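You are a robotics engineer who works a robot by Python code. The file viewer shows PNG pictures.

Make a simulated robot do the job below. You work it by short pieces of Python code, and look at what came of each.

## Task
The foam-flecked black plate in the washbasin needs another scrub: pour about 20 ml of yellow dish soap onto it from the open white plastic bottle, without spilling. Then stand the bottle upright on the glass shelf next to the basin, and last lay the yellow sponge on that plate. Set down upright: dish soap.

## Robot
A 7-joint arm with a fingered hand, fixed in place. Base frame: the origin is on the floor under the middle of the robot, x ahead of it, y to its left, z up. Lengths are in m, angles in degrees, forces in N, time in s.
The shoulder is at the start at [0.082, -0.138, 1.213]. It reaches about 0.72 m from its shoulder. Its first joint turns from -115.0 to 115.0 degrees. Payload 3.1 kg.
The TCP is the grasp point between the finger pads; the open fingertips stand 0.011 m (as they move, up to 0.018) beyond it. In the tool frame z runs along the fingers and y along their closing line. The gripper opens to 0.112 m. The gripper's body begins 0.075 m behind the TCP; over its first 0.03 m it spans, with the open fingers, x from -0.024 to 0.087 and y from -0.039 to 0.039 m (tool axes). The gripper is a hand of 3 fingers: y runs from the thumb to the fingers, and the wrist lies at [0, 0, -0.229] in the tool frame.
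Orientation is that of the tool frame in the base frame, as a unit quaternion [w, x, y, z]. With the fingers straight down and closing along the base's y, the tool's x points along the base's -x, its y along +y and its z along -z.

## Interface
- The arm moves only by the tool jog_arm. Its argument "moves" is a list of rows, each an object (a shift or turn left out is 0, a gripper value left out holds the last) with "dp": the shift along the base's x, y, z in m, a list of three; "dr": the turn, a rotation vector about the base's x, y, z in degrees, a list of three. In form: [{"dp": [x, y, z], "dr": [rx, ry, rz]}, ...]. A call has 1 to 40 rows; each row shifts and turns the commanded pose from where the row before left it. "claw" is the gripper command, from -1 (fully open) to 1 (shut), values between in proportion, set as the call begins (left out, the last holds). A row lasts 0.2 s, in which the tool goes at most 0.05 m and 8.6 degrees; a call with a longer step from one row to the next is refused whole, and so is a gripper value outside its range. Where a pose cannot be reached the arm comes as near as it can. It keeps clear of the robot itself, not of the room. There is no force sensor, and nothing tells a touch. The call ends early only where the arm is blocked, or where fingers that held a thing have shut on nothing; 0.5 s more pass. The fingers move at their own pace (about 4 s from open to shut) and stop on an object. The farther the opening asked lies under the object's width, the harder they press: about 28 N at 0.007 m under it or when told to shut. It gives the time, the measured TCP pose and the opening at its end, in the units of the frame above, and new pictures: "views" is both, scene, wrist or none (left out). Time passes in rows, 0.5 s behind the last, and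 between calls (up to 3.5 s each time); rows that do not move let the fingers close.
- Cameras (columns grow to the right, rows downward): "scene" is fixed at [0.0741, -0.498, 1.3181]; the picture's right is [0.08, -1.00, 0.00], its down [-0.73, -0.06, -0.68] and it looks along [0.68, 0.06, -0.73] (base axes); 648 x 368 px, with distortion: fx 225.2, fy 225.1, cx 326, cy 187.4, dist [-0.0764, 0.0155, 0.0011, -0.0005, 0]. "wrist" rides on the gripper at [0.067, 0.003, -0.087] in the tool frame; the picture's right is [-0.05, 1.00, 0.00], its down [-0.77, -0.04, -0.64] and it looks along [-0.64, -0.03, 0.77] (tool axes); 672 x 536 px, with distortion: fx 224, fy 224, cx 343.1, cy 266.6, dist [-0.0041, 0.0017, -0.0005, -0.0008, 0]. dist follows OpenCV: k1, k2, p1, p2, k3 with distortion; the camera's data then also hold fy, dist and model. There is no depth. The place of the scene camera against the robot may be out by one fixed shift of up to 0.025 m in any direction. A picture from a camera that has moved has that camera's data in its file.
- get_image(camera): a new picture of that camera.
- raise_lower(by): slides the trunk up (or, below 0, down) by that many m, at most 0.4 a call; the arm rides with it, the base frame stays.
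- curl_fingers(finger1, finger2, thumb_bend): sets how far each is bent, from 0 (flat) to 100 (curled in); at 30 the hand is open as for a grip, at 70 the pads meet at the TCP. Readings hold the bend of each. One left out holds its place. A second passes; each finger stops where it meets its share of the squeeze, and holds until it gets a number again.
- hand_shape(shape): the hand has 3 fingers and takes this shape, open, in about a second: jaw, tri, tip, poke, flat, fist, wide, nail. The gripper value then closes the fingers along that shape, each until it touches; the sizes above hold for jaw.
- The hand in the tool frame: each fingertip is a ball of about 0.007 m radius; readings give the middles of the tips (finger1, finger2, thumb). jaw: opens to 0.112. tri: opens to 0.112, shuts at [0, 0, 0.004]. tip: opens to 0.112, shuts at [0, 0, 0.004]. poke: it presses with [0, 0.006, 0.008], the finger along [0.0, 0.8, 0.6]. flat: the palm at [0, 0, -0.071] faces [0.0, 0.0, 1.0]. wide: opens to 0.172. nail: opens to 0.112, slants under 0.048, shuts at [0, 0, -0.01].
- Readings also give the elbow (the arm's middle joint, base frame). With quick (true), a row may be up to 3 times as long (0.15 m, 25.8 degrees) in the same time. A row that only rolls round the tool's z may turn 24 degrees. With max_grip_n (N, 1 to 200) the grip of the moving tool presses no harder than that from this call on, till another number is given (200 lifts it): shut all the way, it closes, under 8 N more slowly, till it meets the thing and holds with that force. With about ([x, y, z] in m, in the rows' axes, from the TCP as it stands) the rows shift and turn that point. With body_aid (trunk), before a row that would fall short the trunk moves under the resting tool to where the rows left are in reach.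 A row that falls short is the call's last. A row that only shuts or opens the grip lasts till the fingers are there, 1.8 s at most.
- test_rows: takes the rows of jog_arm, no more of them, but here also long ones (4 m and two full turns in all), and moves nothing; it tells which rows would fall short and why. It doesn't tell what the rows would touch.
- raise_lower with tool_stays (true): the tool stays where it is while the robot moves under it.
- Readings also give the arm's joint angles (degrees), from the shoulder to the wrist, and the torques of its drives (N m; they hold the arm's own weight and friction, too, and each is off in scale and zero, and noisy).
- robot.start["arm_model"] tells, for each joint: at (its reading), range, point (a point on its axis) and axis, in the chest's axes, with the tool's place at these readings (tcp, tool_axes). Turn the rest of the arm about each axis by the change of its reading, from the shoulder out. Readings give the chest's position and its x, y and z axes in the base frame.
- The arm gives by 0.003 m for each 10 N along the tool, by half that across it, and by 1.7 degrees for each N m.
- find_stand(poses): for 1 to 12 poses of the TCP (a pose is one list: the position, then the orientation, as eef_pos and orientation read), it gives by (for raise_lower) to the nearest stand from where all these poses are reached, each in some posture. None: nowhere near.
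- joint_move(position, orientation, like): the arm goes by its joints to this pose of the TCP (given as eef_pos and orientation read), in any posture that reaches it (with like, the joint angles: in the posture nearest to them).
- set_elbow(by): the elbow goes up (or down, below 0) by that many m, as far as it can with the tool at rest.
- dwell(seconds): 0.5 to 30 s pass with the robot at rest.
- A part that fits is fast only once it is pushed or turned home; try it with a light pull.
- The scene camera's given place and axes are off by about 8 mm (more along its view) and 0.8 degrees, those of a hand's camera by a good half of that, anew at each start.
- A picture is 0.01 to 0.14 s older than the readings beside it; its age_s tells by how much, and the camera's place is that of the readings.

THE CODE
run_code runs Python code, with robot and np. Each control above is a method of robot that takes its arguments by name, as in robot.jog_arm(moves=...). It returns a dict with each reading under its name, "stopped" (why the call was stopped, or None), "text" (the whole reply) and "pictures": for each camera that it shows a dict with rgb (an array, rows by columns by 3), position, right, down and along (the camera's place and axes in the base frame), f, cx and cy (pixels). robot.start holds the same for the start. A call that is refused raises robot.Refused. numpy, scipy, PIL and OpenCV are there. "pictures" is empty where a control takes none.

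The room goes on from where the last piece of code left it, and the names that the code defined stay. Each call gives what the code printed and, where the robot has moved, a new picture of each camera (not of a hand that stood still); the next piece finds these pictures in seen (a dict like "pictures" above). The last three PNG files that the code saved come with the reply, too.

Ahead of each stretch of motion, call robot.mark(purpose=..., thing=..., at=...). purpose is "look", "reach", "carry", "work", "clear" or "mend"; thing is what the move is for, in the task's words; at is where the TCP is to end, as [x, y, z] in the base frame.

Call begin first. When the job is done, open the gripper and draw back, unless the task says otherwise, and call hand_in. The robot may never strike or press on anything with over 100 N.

Request:
begin()

```text
The code runs in /workdir/runs/start0.
clock: 0.0
eef_pos: [0.3221, -0.2221, 1.113]
orientation: [0.0, 0.0, 1.0, 0.0]
gripper_width: 0.112
shape: jaw
bend: [30.0, 30.0, 30.0]
fingertips: [[0.01, 0.0619, 0.0045], [-0.0094, 0.0621, 0.0057], [-0.0002, -0.0637, 0.0038]]
joint angles: [80.9, -61.9, 6.4, 124.1, 0.0, 49.5, -108.9]
joint torques: [-0.14, -0.17, -3.76, -3.63, 0.03, 0.06, 0.05]
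elbow: [0.1383, -0.1565, 1.463]
trunk travel left (down, up): [-0.81, 0.18]
chest position: [0.0002, 0.0, 1.2336]
chest axes: [[1.0, 0.0, -0.0001], [0.0, 1.0, 0.0006], [0.0001, -0.0006, 1.0]]
at 0 s; pictures: scene, wrist
```

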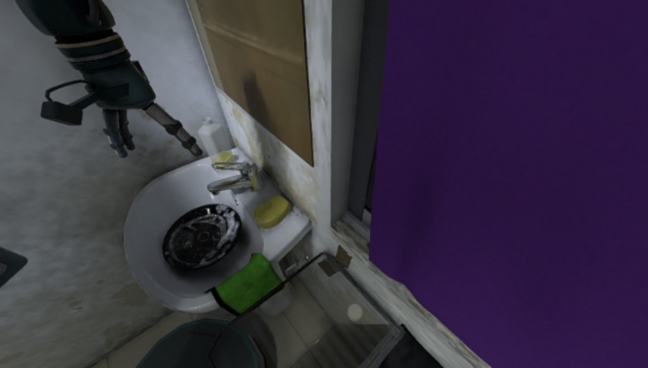

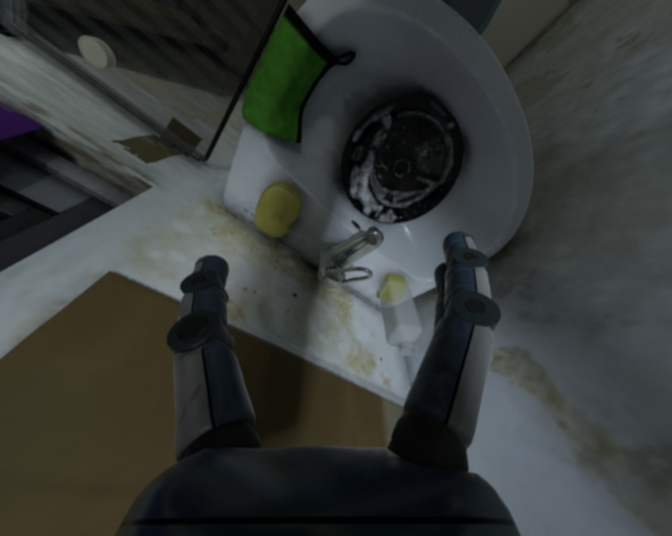

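```python
import cv2, json
from PIL import Image
s=robot.start
print({k:v for k,v in s.items() if k not in('pictures','text')})
for c,p in s['pictures'].items():
    print(c,{k:v for k,v in p.items() if k!='rgb'})
P0=s['pictures']
def crop(p,x0,y0,x1,y1,k,name,gam=1.0):
    a=p['rgb'][y0:y1,x0:x1]
    a=(255*(a/255.)**gam).astype(np.uint8)
    a=cv2.resize(a,None,fx=k,fy=k,interpolation=cv2.INTER_CUBIC)
    Image.fromarray(a).save(name)
crop(P0['scene'],100,90,420,368,4,'a.png',0.75)
crop(P0['wrist'],200,0,560,400,3,'b.png',0.7)
crop(P0['wrist'],0,0,300,270,4,'c.png',0.6)
```

```text
{'stopped': None, 'clock': 0.0, 'eef_pos': [0.3221, -0.2221, 1.113], 'orientation': [0.0, 0.0, 1.0, 0.0], 'gripper_width': 0.112, 'shape': 'jaw', 'bend': [30.0, 30.0, 30.0], 'fingertips': [[0.01, 0.0619, 0.0045], [-0.0094, 0.0621, 0.0057], [-0.0002, -0.0637, 0.0038]], 'joint angles': [80.9, -61.9, 6.4, 124.1, 0.0, 49.5, -108.9], 'joint torques': [-0.14, -0.17, -3.76, -3.63, 0.03, 0.06, 0.05], 'elbow': [0.1383, -0.1565, 1.463], 'trunk travel left (down, up)': [-0.81, 0.18], 'chest position': [0.0002, 0.0, 1.2336], 'chest axes': [[1.0, 0.0, -0.0001], [0.0, 1.0, 0.0006], [0.0001, -0.0006, 1.0]], 'arm_model': {'at': [80.89, -61.94, 6.37, 124.12, 0.02, 49.5, -108.94], 'range': [[-112.0, 112.0], [-135.0, 135.0], [-18.0, 155.0], [2.0, 147.0], [-164.0, 164.0], [-115.0, 115.0], [-172.0, 172.0]], 'point': [[0.0598, 0.0007, -0.0999], [0.082, -0.1375, -0.0198], [0.082, -0.1374, 0.0002], [0.1381, -0.1566, 0.2306], [0.2109, -0.1816, 0.2088], [0.322, -0.2198, 0.1085], [0.322, -0.2198, 0.0385]], 'axis': [[0.0001, -0.0006, -1.0], [0.0001, -0.0006, -1.0], [0.3247, 0.9458, -0.0006], [0.3247, 0.9458, -0.0006], [0.7194, -0.2474, -0.6491], [0.3249, 0.9457, -0.0003], [0.0003, -0.0005, -1.0]], 'slides': [False, False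, False, False, False, False, False], 'tcp': [0.3221, -0.2199, -0.1202], 'tool_axes': [[-1.0, 0.0004, -0.0003], [0.0004, 1.0, -0.0005], [0.0003, -0.0005, -1.0]]}}
scene {'position': array([ 0.0741, -0.498 ,  1.3181]), 'right': array([ 0.0828, -0.9966,  0.    ]), 'down': array([-0.7278, -0.0605, -0.6831]), 'along': array([ 0.6808,  0.0566, -0.7303]), 'f': 225.2, 'cx': 326.0, 'cy': 187.4, 'fy': 225.1, 'dist': array([-0.0764,  0.0155,  0.0011, -0.0005,  0.    ]), 'model': 'radial', 'age_s': 0.093}
wrist {'position': array([ 0.2548, -0.2183,  1.1987]), 'right': array([4.610e-02, 9.989e-01, 8.000e-04]), 'down': array([ 0.7709, -0.036 ,  0.636 ]), 'along': array([ 0.6353, -0.0287, -0.7717]), 'f': 224.0, 'cx': 343.1, 'cy': 266.6, 'fy': 224.0, 'dist': array([-0.0041,  0.0017, -0.0005, -0.0008,  0.    ]), 'model': 'radial', 'age_s': 0.095}
at 0 s; pictures: a.png, b.png, c.png
```

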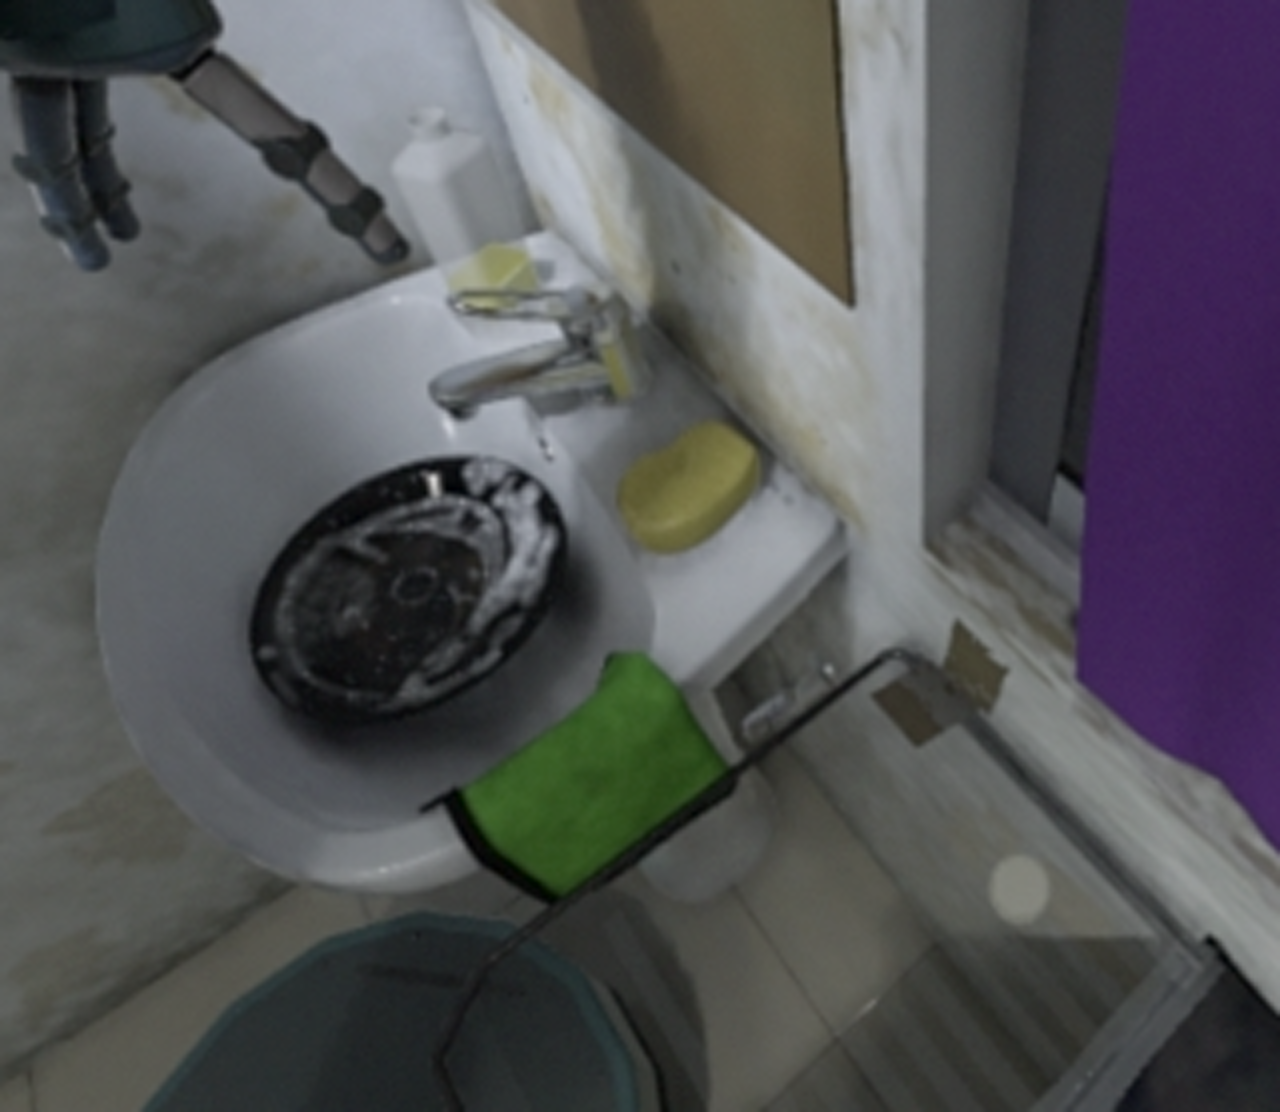

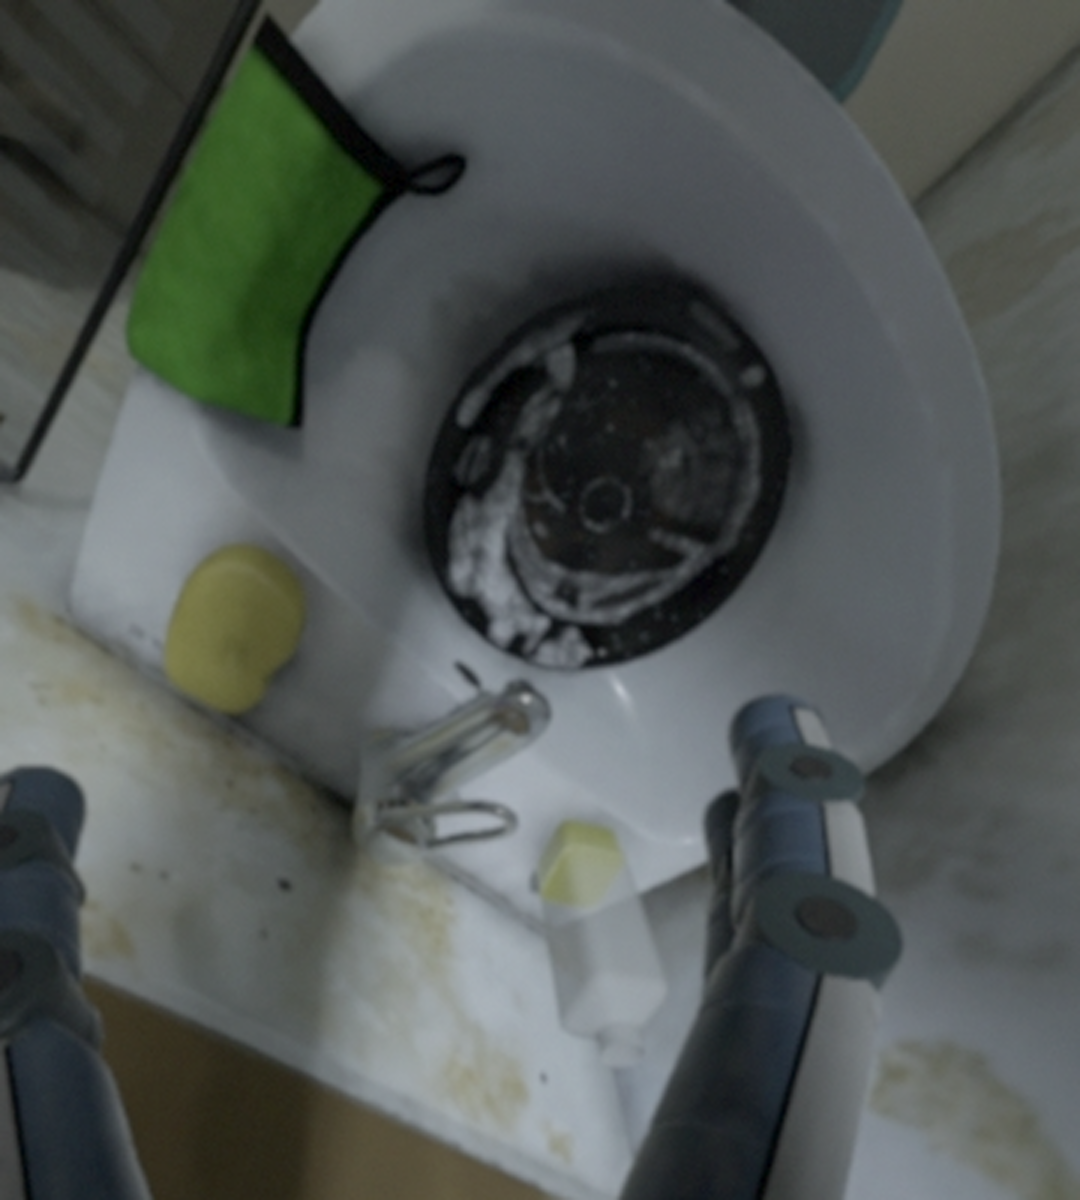

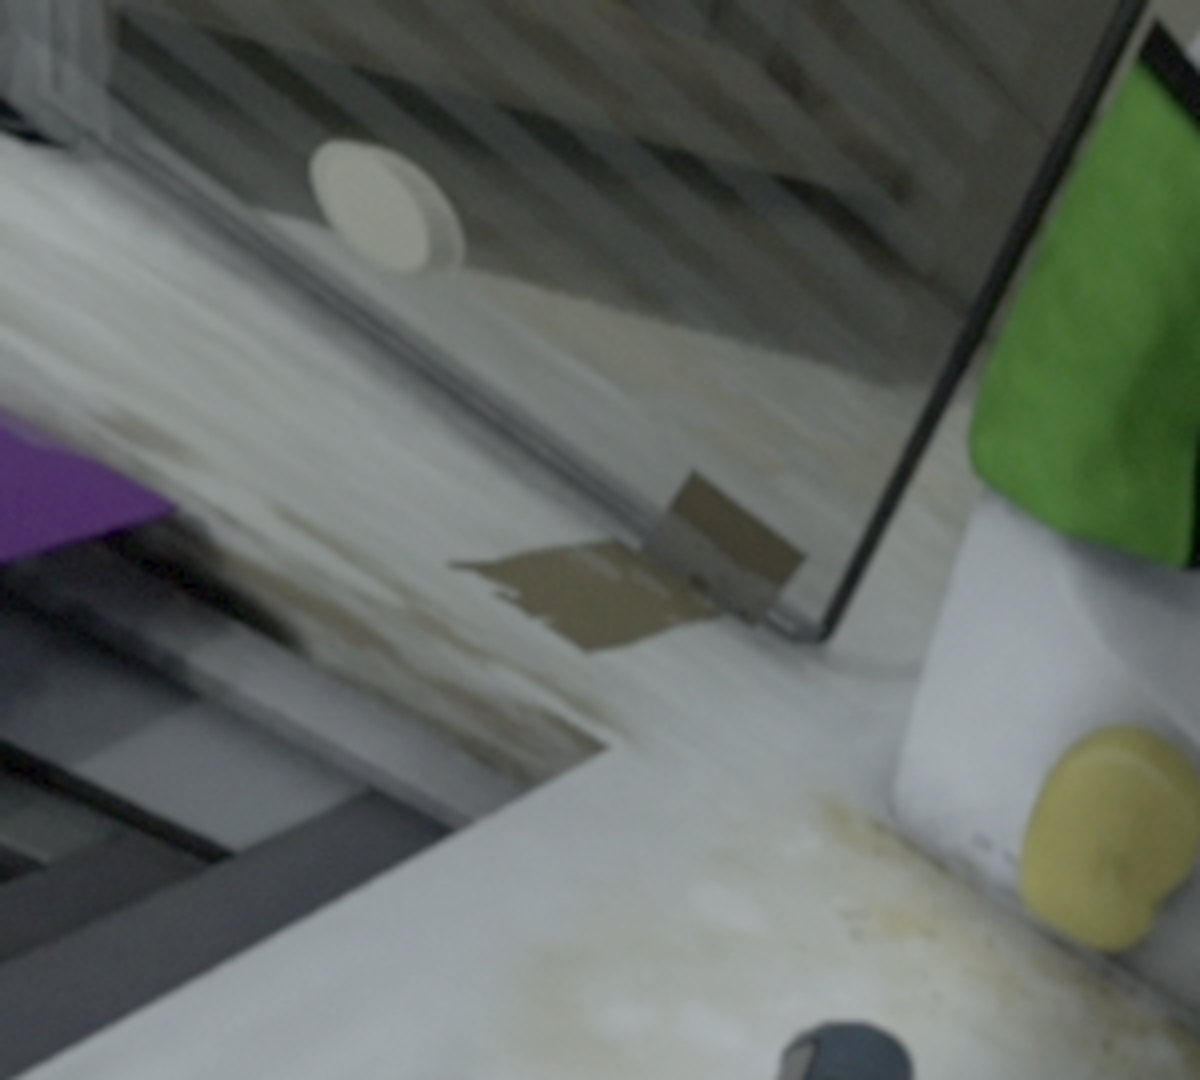

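```python
from scipy.spatial.transform import Rotation as Rot
from scipy.optimize import least_squares
np.set_printoptions(precision=4,suppress=True,linewidth=150)
def K(p): return np.array([[p['f'],0,p['cx']],[0,p['fy'],p['cy']],[0,0,1]])
def RC(p):
    R=np.array([p['right'],p['down'],p['along']]).T
    u,_,v=np.linalg.svd(R); return u@v
def ray(p,uv):
    n=cv2.undistortPointsIter(np.array([[uv]],float),K(p),np.array(p['dist'],float),None,None,(3,50,1e-9))[0,0]
    d=RC(p)@np.array([n[0],n[1],1]); return np.array(p['position']),d/np.linalg.norm(d)
def proj(p,X):
    X=np.atleast_2d(np.array(X,float)); c=(X-p['position'])@RC(p)
    return cv2.projectPoints(c,np.zeros(3),np.zeros(3),K(p),np.array(p['dist'],float))[0][:,0]
def tri(*obs):
    A=np.zeros((3,3));b=np.zeros(3);rs=[ray(p,uv) for p,uv in obs]
    for o,d in rs:
        M=np.eye(3)-np.outer(d,d);A+=M;b+=M@o
    X=np.linalg.solve(A,b)
    return X,max(np.linalg.norm(np.cross(X-o,d)) for o,d in rs)
def onz(p,uv,z):
    o,d=ray(p,uv);return o+d*(z-o[2])/d[2]
def un(x0,y0,k): return lambda X,Y:(x0+(X+.5)/k-.5,y0+(Y+.5)/k-.5)
a=un(100,90,4);b=un(200,0,3);c=un(0,0,4)
F={'mouth':(a(430,117),b(622,1055)),'ring':(a(415,587),b(605,503)),'spout':(a(450,392),b(525,705)),'handle':(a(452,302),b(514,822)),
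'sponge':(a(690,478),b(232,640)),'shelfc':(a(897,652),c(820,635)),'disc':(a(1020,888),c(370,207)),'t1':(a(875,695),c(805,557)),'t2':(a(920,745),c(695,472)),'t3':(a(958,620),c(587,650)),
'basinc':(a(845,525),c(897,810)),'mirror':(a(853,307),(110,271)),'win':(a(925,548),c(607,746)),'g1':(a(557,900),b(268,18)),'g2':(a(450,795),b(400,185)),'dot1':(a(677,266),b(284,884)),'dot2':(a(526,98),b(543,1077)),'foam':(a(266,653),b(753,375)),'soap':(a(495,275),b(582,865)),'overflow':(a(545,447),b(467,675))}
for k,(u,v) in F.items():
    X,e=tri((P0['scene'],u),(P0['wrist'],v));print(k,X,round(e,4))
def avg(cam,n=8):
    ps=[]
    for i in range(n):
        r=robot.get_image(camera=cam); ps.append(r['pictures'][cam])
    p=dict(ps[-1]);p['rgb']=np.mean([q['rgb'].astype(float) for q in ps],0)
    return p
S0=avg('scene');W0=avg('wrist')
def crop(p,x0,y0,x1,y1,k,name,gam=1.0,stretch=False,pts=None,lines=None):
    a=p['rgb'][y0:y1,x0:x1].astype(np.float32)
    if stretch:
        lo,hi=np.percentile(a,[0.5,99.9]);a=np.clip((a-lo)/(hi-lo),0,1)*255
    a=(255*(a/255.)**gam)
    a=np.clip(cv2.resize(a,None,fx=k,fy=k,interpolation=cv2.INTER_CUBIC),0,255).astype(np.uint8).copy()
    f=lambda X:np.round((proj(p,X)-[x0,y0]+.5)*k-.5).clip(-1e4,1e4).astype(np.int32)
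    if pts is not None:
        for q in f(pts): cv2.circle(a,(int(q[0]),int(q[1])),3,(255,0,0),-1)
    if lines is not None:
        for L in lines: cv2.polylines(a,[f(L)],False,(255,0,0),1)
    Image.fromarray(a).save(name)
crop(S0,185,105,275,205,11,'a.png',1.2,True)
crop(W0,350,255,440,370,10,'b.png',1.0,True)
print(robot.get_image(camera='scene')['text'])
```

```text
mouth [ 0.5862 -0.1326  1.012 ] 0.0002
ring [ 0.3833 -0.1106  0.7459] 0.003
spout [ 0.4327 -0.1786  0.9085] 0.001
handle [ 0.4606 -0.1883  0.9625] 0.0025
sponge [ 0.4128 -0.3322  0.8628] 0.001
shelfc [ 0.3492 -0.469   0.7694] 0.0012
disc [ 0.2083 -0.5494  0.7861] 0.0004
t1 [ 0.3172 -0.4585  0.7744] 0.0001
t2 [ 0.2866 -0.4889  0.7746] 0.0008
t3 [ 0.3314 -0.5068  0.8519] 0.0002
basinc [ 0.4055 -0.4307  0.8305] 0.0007
mirror [ 0.385  -0.4473  1.0374] 0.0017
win [ 0.3529 -0.4857  0.8914] 0.0001
g1 [ 0.1799 -0.2873  0.7601] 0.0055
g2 [ 0.2284 -0.2274  0.7967] 0.0053
dot1 [ 0.5202 -0.3105  0.9449] 0.001
dot2 [ 0.6558 -0.1664  0.9872] 0.0012
foam [ 0.3145 -0.0389  0.7606] 0.0037
soap [ 0.5918 -0.128   0.8673] 0.0011
overflow [ 0.4633 -0.204   0.8199] 0.0013
taken
at 0 s; pictures: a.png, b.png
```

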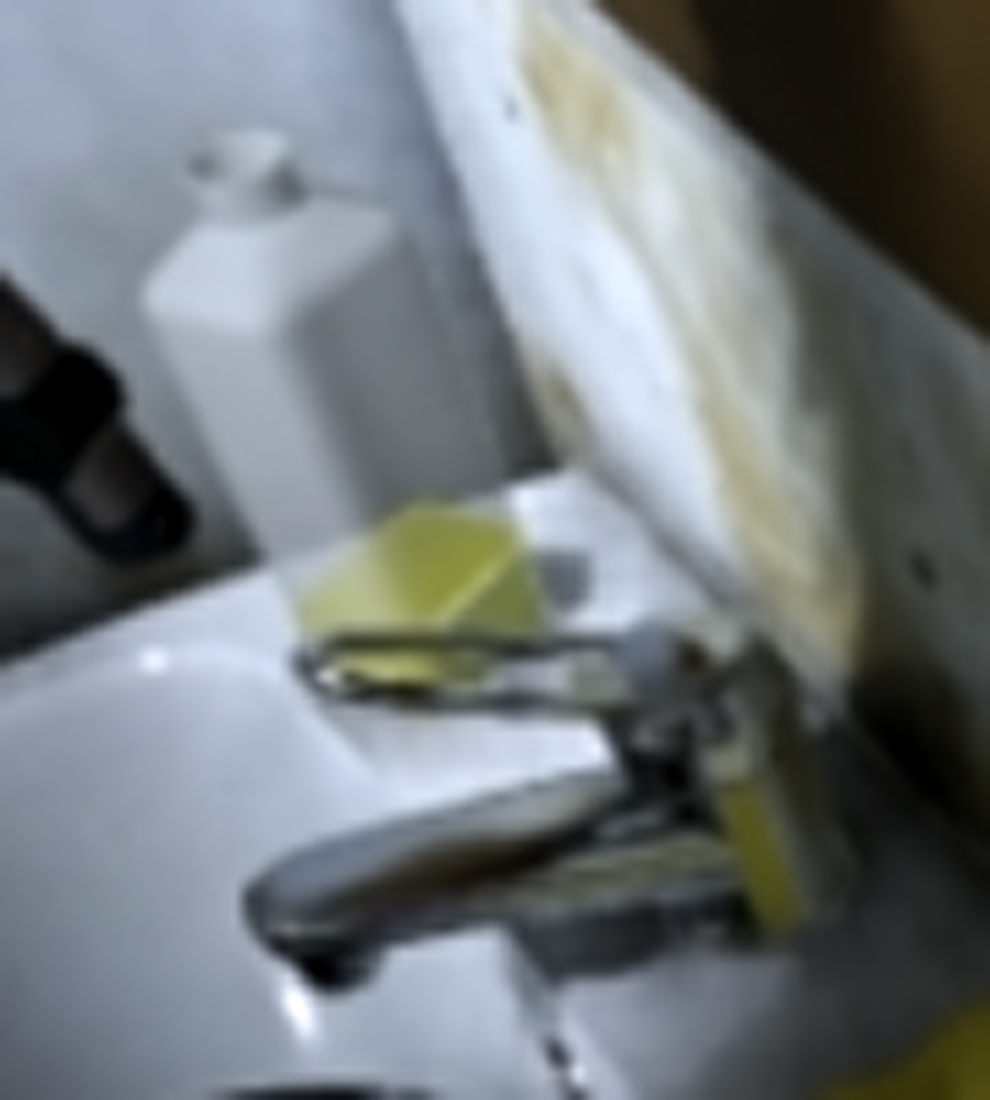

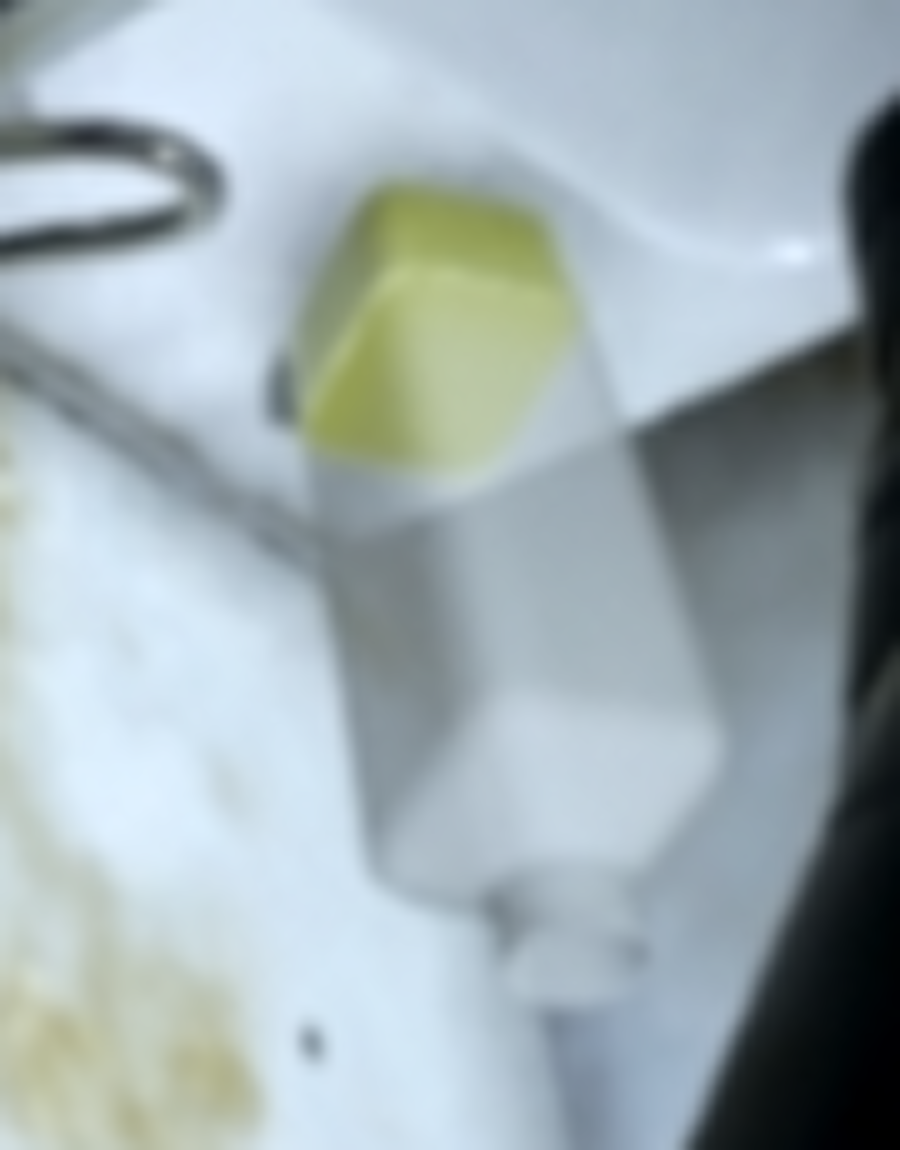

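```python
a=un(185,105,11);b=un(350,255,10)
G={'s_near-':(a(425,640),b(400,262)),'s_far-':(a(525,535),b(298,445)),'s_far+':(a(415,497),b(478,478)),'s_near+':(a(298,610),b(580,290)),
'sh_near-':(a(285,335),b(500,695)),'sh_near+':(a(145,300),b(722,735)),'sh_far-':(a(405,220),b(372,870)),'mouth':(a(240,152),b(575,968))}
for k,(u,v) in G.items():
    X,e=tri((S0,u),(W0,v));print(k,X,round(e,4), onz(W0,v,0.875),onz(S0,u,0.875))
def ortho(p,z,x0,x1,y0,y1,res=0.001,gam=.7):
    xs=np.arange(x1,x0,-res);ys=np.arange(y1,y0,-res)
    X,Y=np.meshgrid(xs,ys,indexing='ij');Q=np.stack([X,Y,np.full_like(X,z)],-1).reshape(-1,3)
    c=(Q-p['position'])@RC(p);x=c[:,0]/c[:,2];y=c[:,1]/c[:,2];r2=x*x+y*y;k1,k2,p1,p2,_=p['dist']
    g=1+k1*r2+k2*r2*r2
    u=p['f']*(x*g+2*p1*x*y+p2*(r2+2*x*x))+p['cx'];v=p['fy']*(y*g+p1*(r2+2*y*y)+2*p2*x*y)+p['cy']
    u[c[:,2]<=0]=-99
    im=cv2.remap(p['rgb'].astype(np.float32),u.reshape(X.shape).astype(np.float32),v.reshape(X.shape).astype(np.float32),cv2.INTER_CUBIC)
    im=(255*(im.clip(0,255)/255)**gam).astype(np.uint8).copy()
    for x in np.arange(np.ceil(x0*10)/10,x1,.1):
        r=int((x1-x)/res);cv2.line(im,(0,r),(im.shape[1],r),(0,255,255),1);cv2.putText(im,'x%.1f'%x,(2,r-2),0,.45,(255,255,0))
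    for y in np.arange(np.ceil(y0*10)/10,y1,.1):
        r=int((y1-y)/res);cv2.line(im,(r,0),(r,im.shape[0]),(0,255,255),1);cv2.putText(im,'y%.1f'%y,(r+2,12),0,.45,(255,255,0))
    return im
Image.fromarray(ortho(S0,0.835,-.1,.8,-.8,.3)).save('a.png')
Image.fromarray(ortho(W0,0.835,-.1,.8,-.8,.3)).save('b.png')
crop(S0,0,0,648,368,2,'c.png',.6)
```

```text
s_near- [ 0.5663 -0.1395  0.8718] 0.0011 [ 0.5618 -0.1403  0.875 ] [ 0.5644 -0.1418  0.875 ]
s_far- [ 0.603  -0.159   0.8837] 0.0011 [ 0.6143 -0.1574  0.875 ] [ 0.6119 -0.1527  0.875 ]
s_far+ [ 0.6148 -0.1211  0.8852] 0.0001 [ 0.6267 -0.1179  0.875 ] [ 0.6273 -0.1123  0.875 ]
s_near+ [ 0.5652 -0.1061  0.8822] 0.0007 [ 0.5712 -0.1036  0.875 ] [ 0.5744 -0.0994  0.875 ]
sh_near- [ 0.5621 -0.1403  0.9772] 0.0003 [ 0.7045 -0.1043  0.875 ] [ 0.7078 -0.0335  0.875 ]
sh_near+ [ 0.561  -0.1073  0.9869] 0.0001 [ 0.7232 -0.0486  0.875 ] [0.7252 0.0246 0.875 ]
sh_far- [ 0.5992 -0.1595  0.9865] 0.0008 [ 0.778  -0.1289  0.875 ] [ 0.7777 -0.0447  0.875 ]
mouth [ 0.5823 -0.1336  1.0151] 0.0009 [ 0.8289 -0.0697  0.875 ] [0.8196 0.0362 0.875 ]
at 0 s; pictures: a.png, b.png, c.png
```

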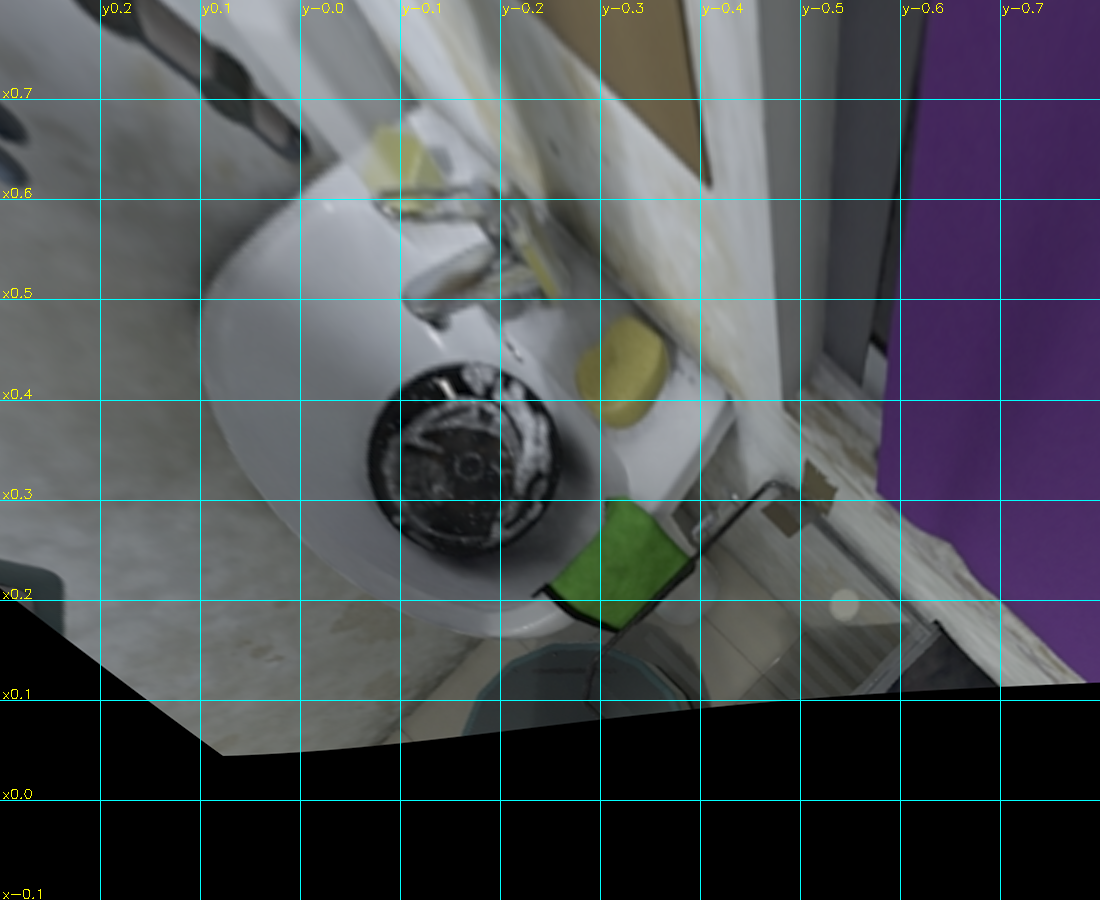

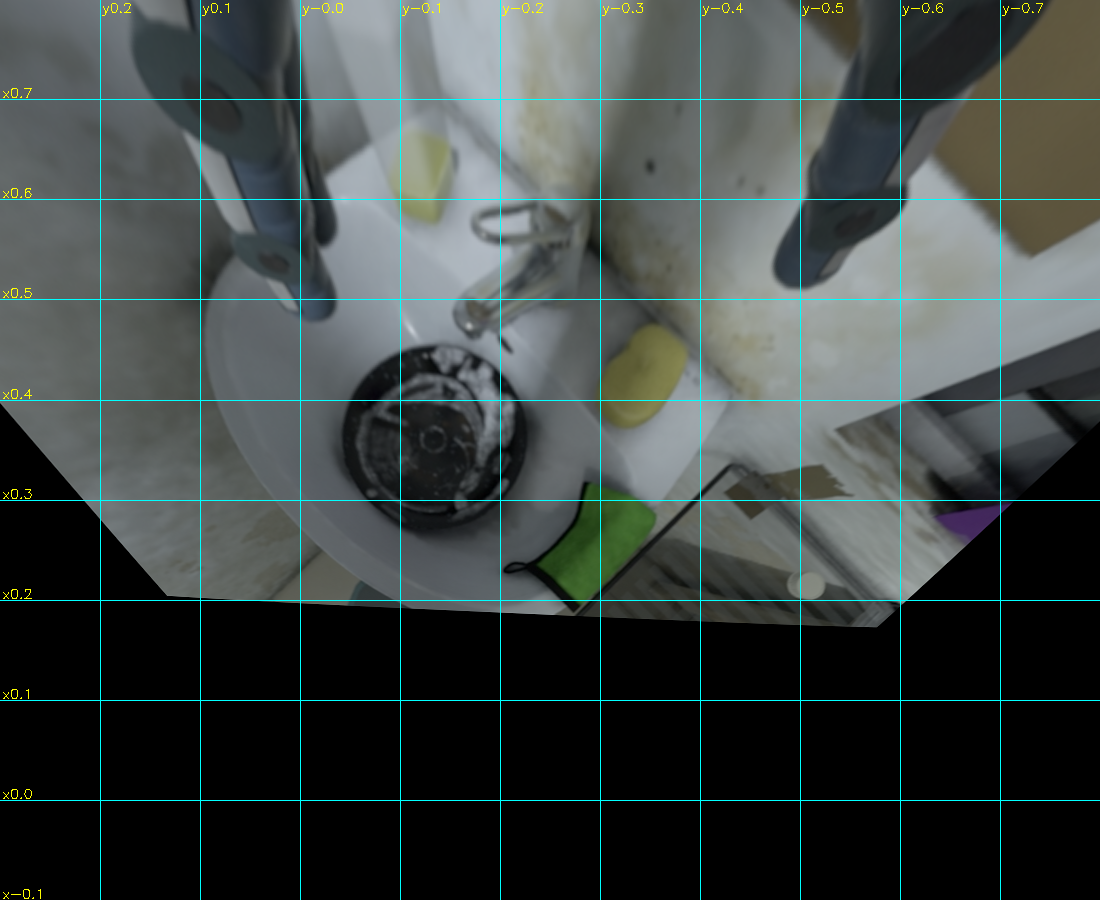

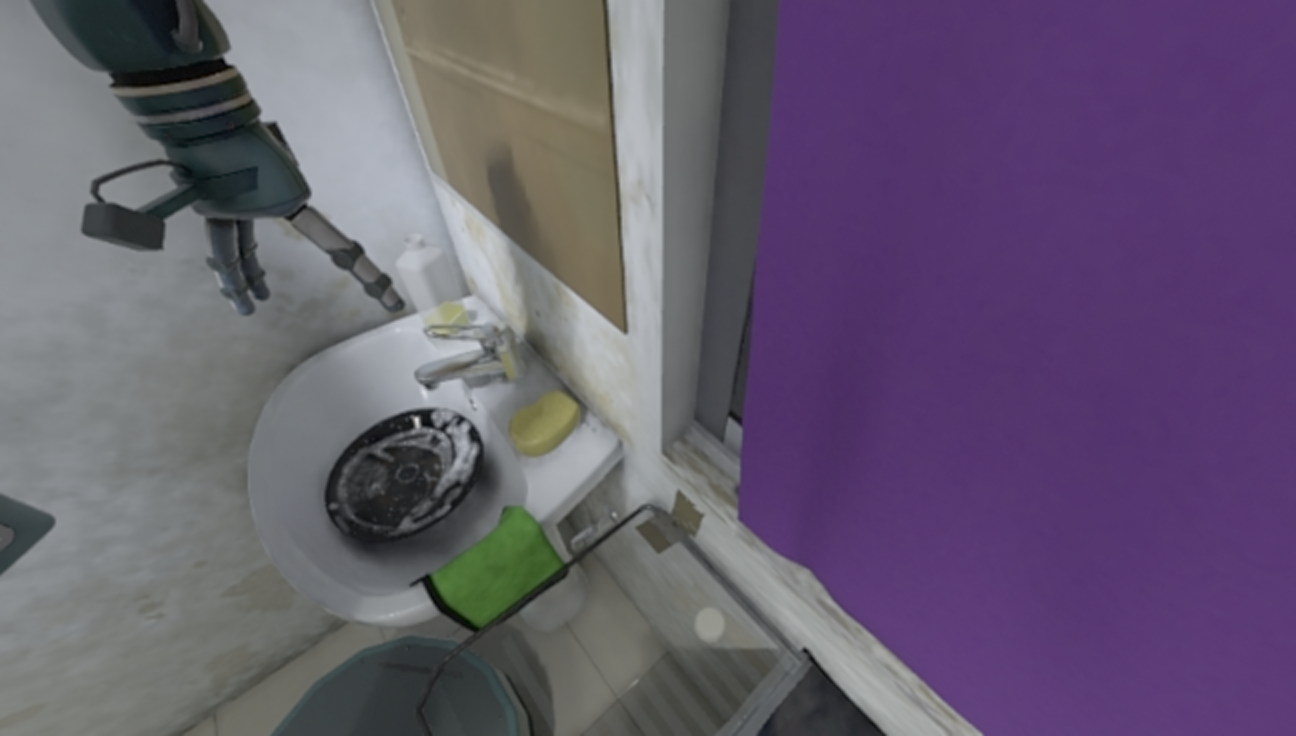

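```python
Image.fromarray(np.hstack([ortho(S0,0.775,-.05,.55,-.75,.1),ortho(W0,0.775,-.05,.55,-.75,.1)])).save('a.png')
wp=np.array([[0.3529,-0.4857],[0.385,-0.4473],[0.5202,-0.3105],[0.6558,-0.1664],[0.3314,-0.5068]])
m=wp.mean(0);d=np.linalg.svd(wp-m)[2][0];d*=np.sign(d[0]);WN=np.array([-d[1],d[0],0]);WP=np.array([*m,0]);WD=np.array([*d,0]);print(WP,WD,WN)
def onplane(p,uv,P,N):
    o,d=ray(p,uv);return o+d*((P-o)@N)/(d@N)
for uv in [a(400,10),a(490,250),a(560,460)]: print(onplane(S0,uv,WP,WN))
for uv in [b(545,1020),b(575,1140)]: print(onplane(W0,uv,WP,WN))
for uv in [(170,312),(100,360)]: print('floor',onz(S0,uv,0))
for uv in [(505,68),(575,3)]: print('floor',onz(W0,uv,0))
crop(S0,190,230,450,368,5,'b.png',.7,True)
crop(S0,0,0,220,170,5,'c.png',.5)
```

```text
[ 0.4491 -0.3833  0.    ] [0.6908 0.7231 0.    ] [-0.7231  0.6908  0.    ]
[ 0.7094 -0.1109  0.9881]
[ 0.7035 -0.1169  0.9119]
[ 0.7055 -0.1149  0.8305]
[ 0.711  -0.1091  0.9532]
[ 0.7119 -0.1082  0.9787]
floor [0.3025 0.3774 0.    ]
floor [0.0546 0.6151 0.    ]
floor [0.2404 0.4351 0.    ]
floor [0.0785 0.6105 0.    ]
at 0 s; pictures: a.png, b.png, c.png
```

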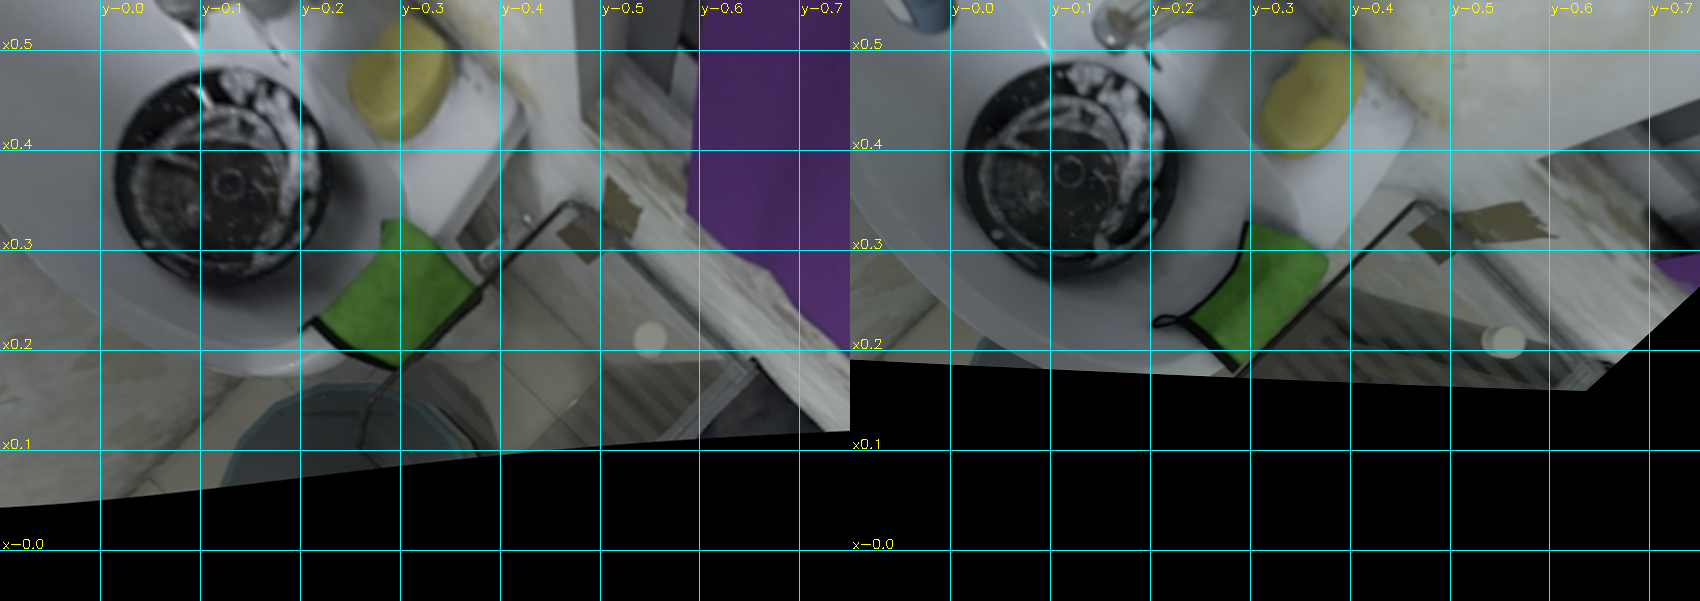

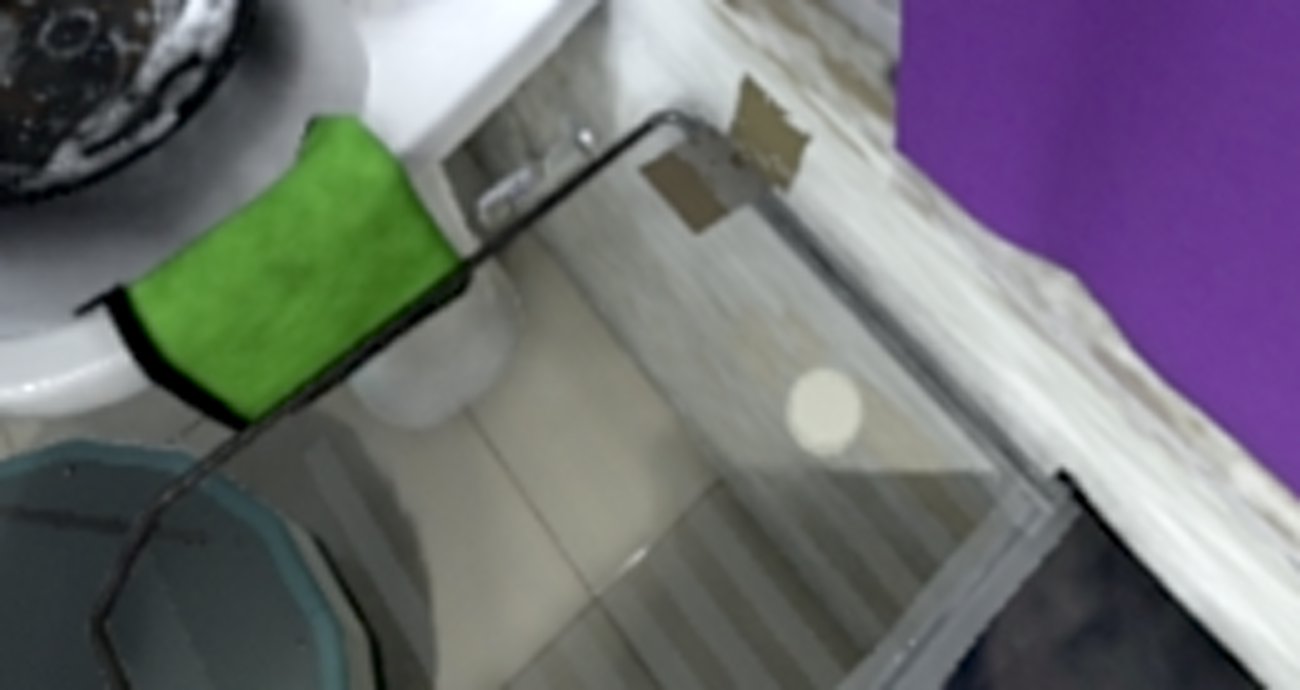

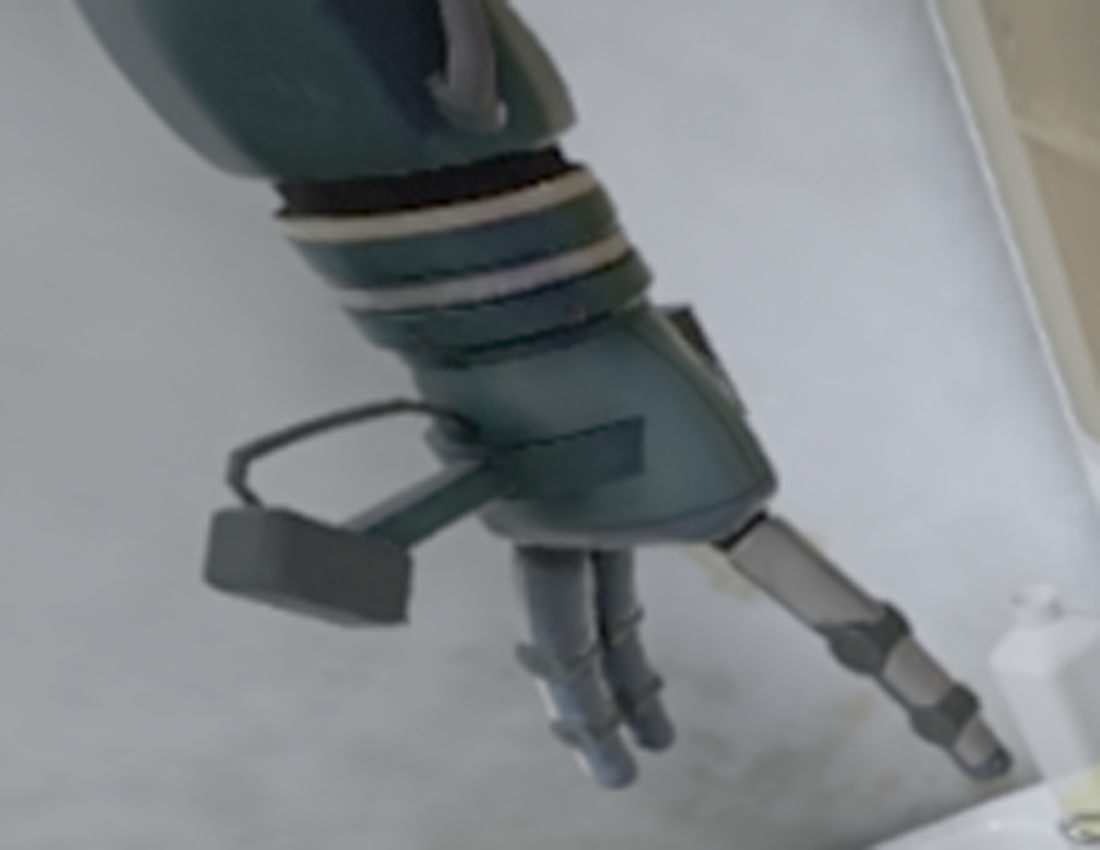

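```python
from scipy.spatial.transform import Slerp
def q2R(q): return Rot.from_quat([q[1],q[2],q[3],q[0]])
def R2q(R): q=R.as_quat();return [q[3],q[0],q[1],q[2]]
R0=q2R([0,0,1,0])
def Rh(yaw,pitch,roll=0): return Rot.from_euler('z',yaw,degrees=True)*Rot.from_euler('y',pitch-90,degrees=True)*R0*Rot.from_euler('z',roll,degrees=True)
def rows(poses):
    return [{'dp':(np.array(p1)-np.array(p0)).tolist(),'dr':(r1*r0.inv()).as_rotvec(degrees=True).tolist()} for (p0,r0),(p1,r1) in zip(poses[:-1],poses[1:])]
cur=(np.array(s['eef_pos']),R0)
for phi in (25,32):
  for yawp in (-75,-95):
    ps=[cur,([.49,-.10,.97],Rh(-17,phi)),([.587,-.131,.925],Rh(-17,phi)),([.57,-.12,.97],Rh(-17,phi)),([.45,-.05,.94],Rh(-17,phi,40)),([.43,-.045,.86],Rh(-17,phi+5,112)),([.42,-.05,.97],Rh(-17,phi,0)),([.30,-.25,1.0],Rh(-55,phi,0)),([.17,-.44,.98],Rh(yawp,phi,0)),([.17,-.44,.86],Rh(yawp,phi,0))]
    r=robot.test_rows(moves=rows(ps));print(phi,yawp,r['text'])
print(r)
```

```text
25 -75 would fall short: row 1, 5, 6, 7, 8, 9 (row 1: joint 1 at its end (1 is at the shoulder); short by 0.141 m and 37.0 degrees; another posture of the arm reaches the last pose; with body_aid the robot looks for a place from which the rows are in reach)
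fingertips at the last pose, as now bent (base frame): [[0.23, -0.423, 0.849], [0.232, -0.431, 0.867], [0.11, -0.458, 0.858]]
25 -95 would fall short: row 1, 5, 6, 7, 8, 9 (row 1: joint 1 at its end (1 is at the shoulder); short by 0.141 m and 37.0 degrees; another posture of the arm reaches the last pose; with body_aid the robot looks for a place from which the rows are in reach)
fingertips at the last pose, as now bent (base frame): [[0.232, -0.444, 0.849], [0.231, -0.453, 0.867], [0.107, -0.437, 0.858]]
32 -75 would fall short: row 1, 5, 6, 7, 8, 9 (row 1: joint 1 at its end (1 is at the shoulder); short by 0.126 m and 30.0 degrees; another posture of the arm reaches the last pose; with body_aid the robot looks for a place from which the rows are in reach)
fingertips at the last pose, as now bent (base frame): [[0.23, -0.421, 0.849], [0.233, -0.432, 0.866], [0.11, -0.458, 0.858]]
32 -95 would fall short: row 1, 5, 6, 7, 8, 9 (row 1: joint 1 at its end (1 is at the shoulder); short by 0.126 m and 30.0 degrees; another posture of the arm reaches the last pose; with body_aid the robot looks for a place from which the rows are in reach)
fingertips at the last pose, as now bent (base frame): [[0.232, -0.443, 0.849], [0.231, -0.453, 0.866], [0.107, -0.436, 0.858]]
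{'stopped': None, 'text': 'would fall short: row 1, 5, 6, 7, 8, 9 (row 1: joint 1 at its end (1 is at the shoulder); short by 0.126 m and 30.0 degrees; another posture of the arm reaches the last pose; with body_aid the robot looks for a place from which the rows are in reach)\nfingertips at the last pose, as now bent (base frame): [[0.232, -0.443, 0.849], [0.231, -0.453, 0.866], [0.107, -0.436, 0.858]]', 'would fall short': 'row 1, 5, 6, 7, 8, 9 (row 1: joint 1 at its end (1 is at the shoulder); short by 0.126 m and 30.0 degrees; another posture of the arm reaches the last pose; with body_aid the robot looks for a place from which the rows are in reach)', 'fingertips at the last pose, as now bent (base frame)': [[0.232, -0.443, 0.849], [0.231, -0.453, 0.866], [0.107, -0.436, 0.858]], 'pictures': {}}
at 0 s; pictures: scene, wrist
```

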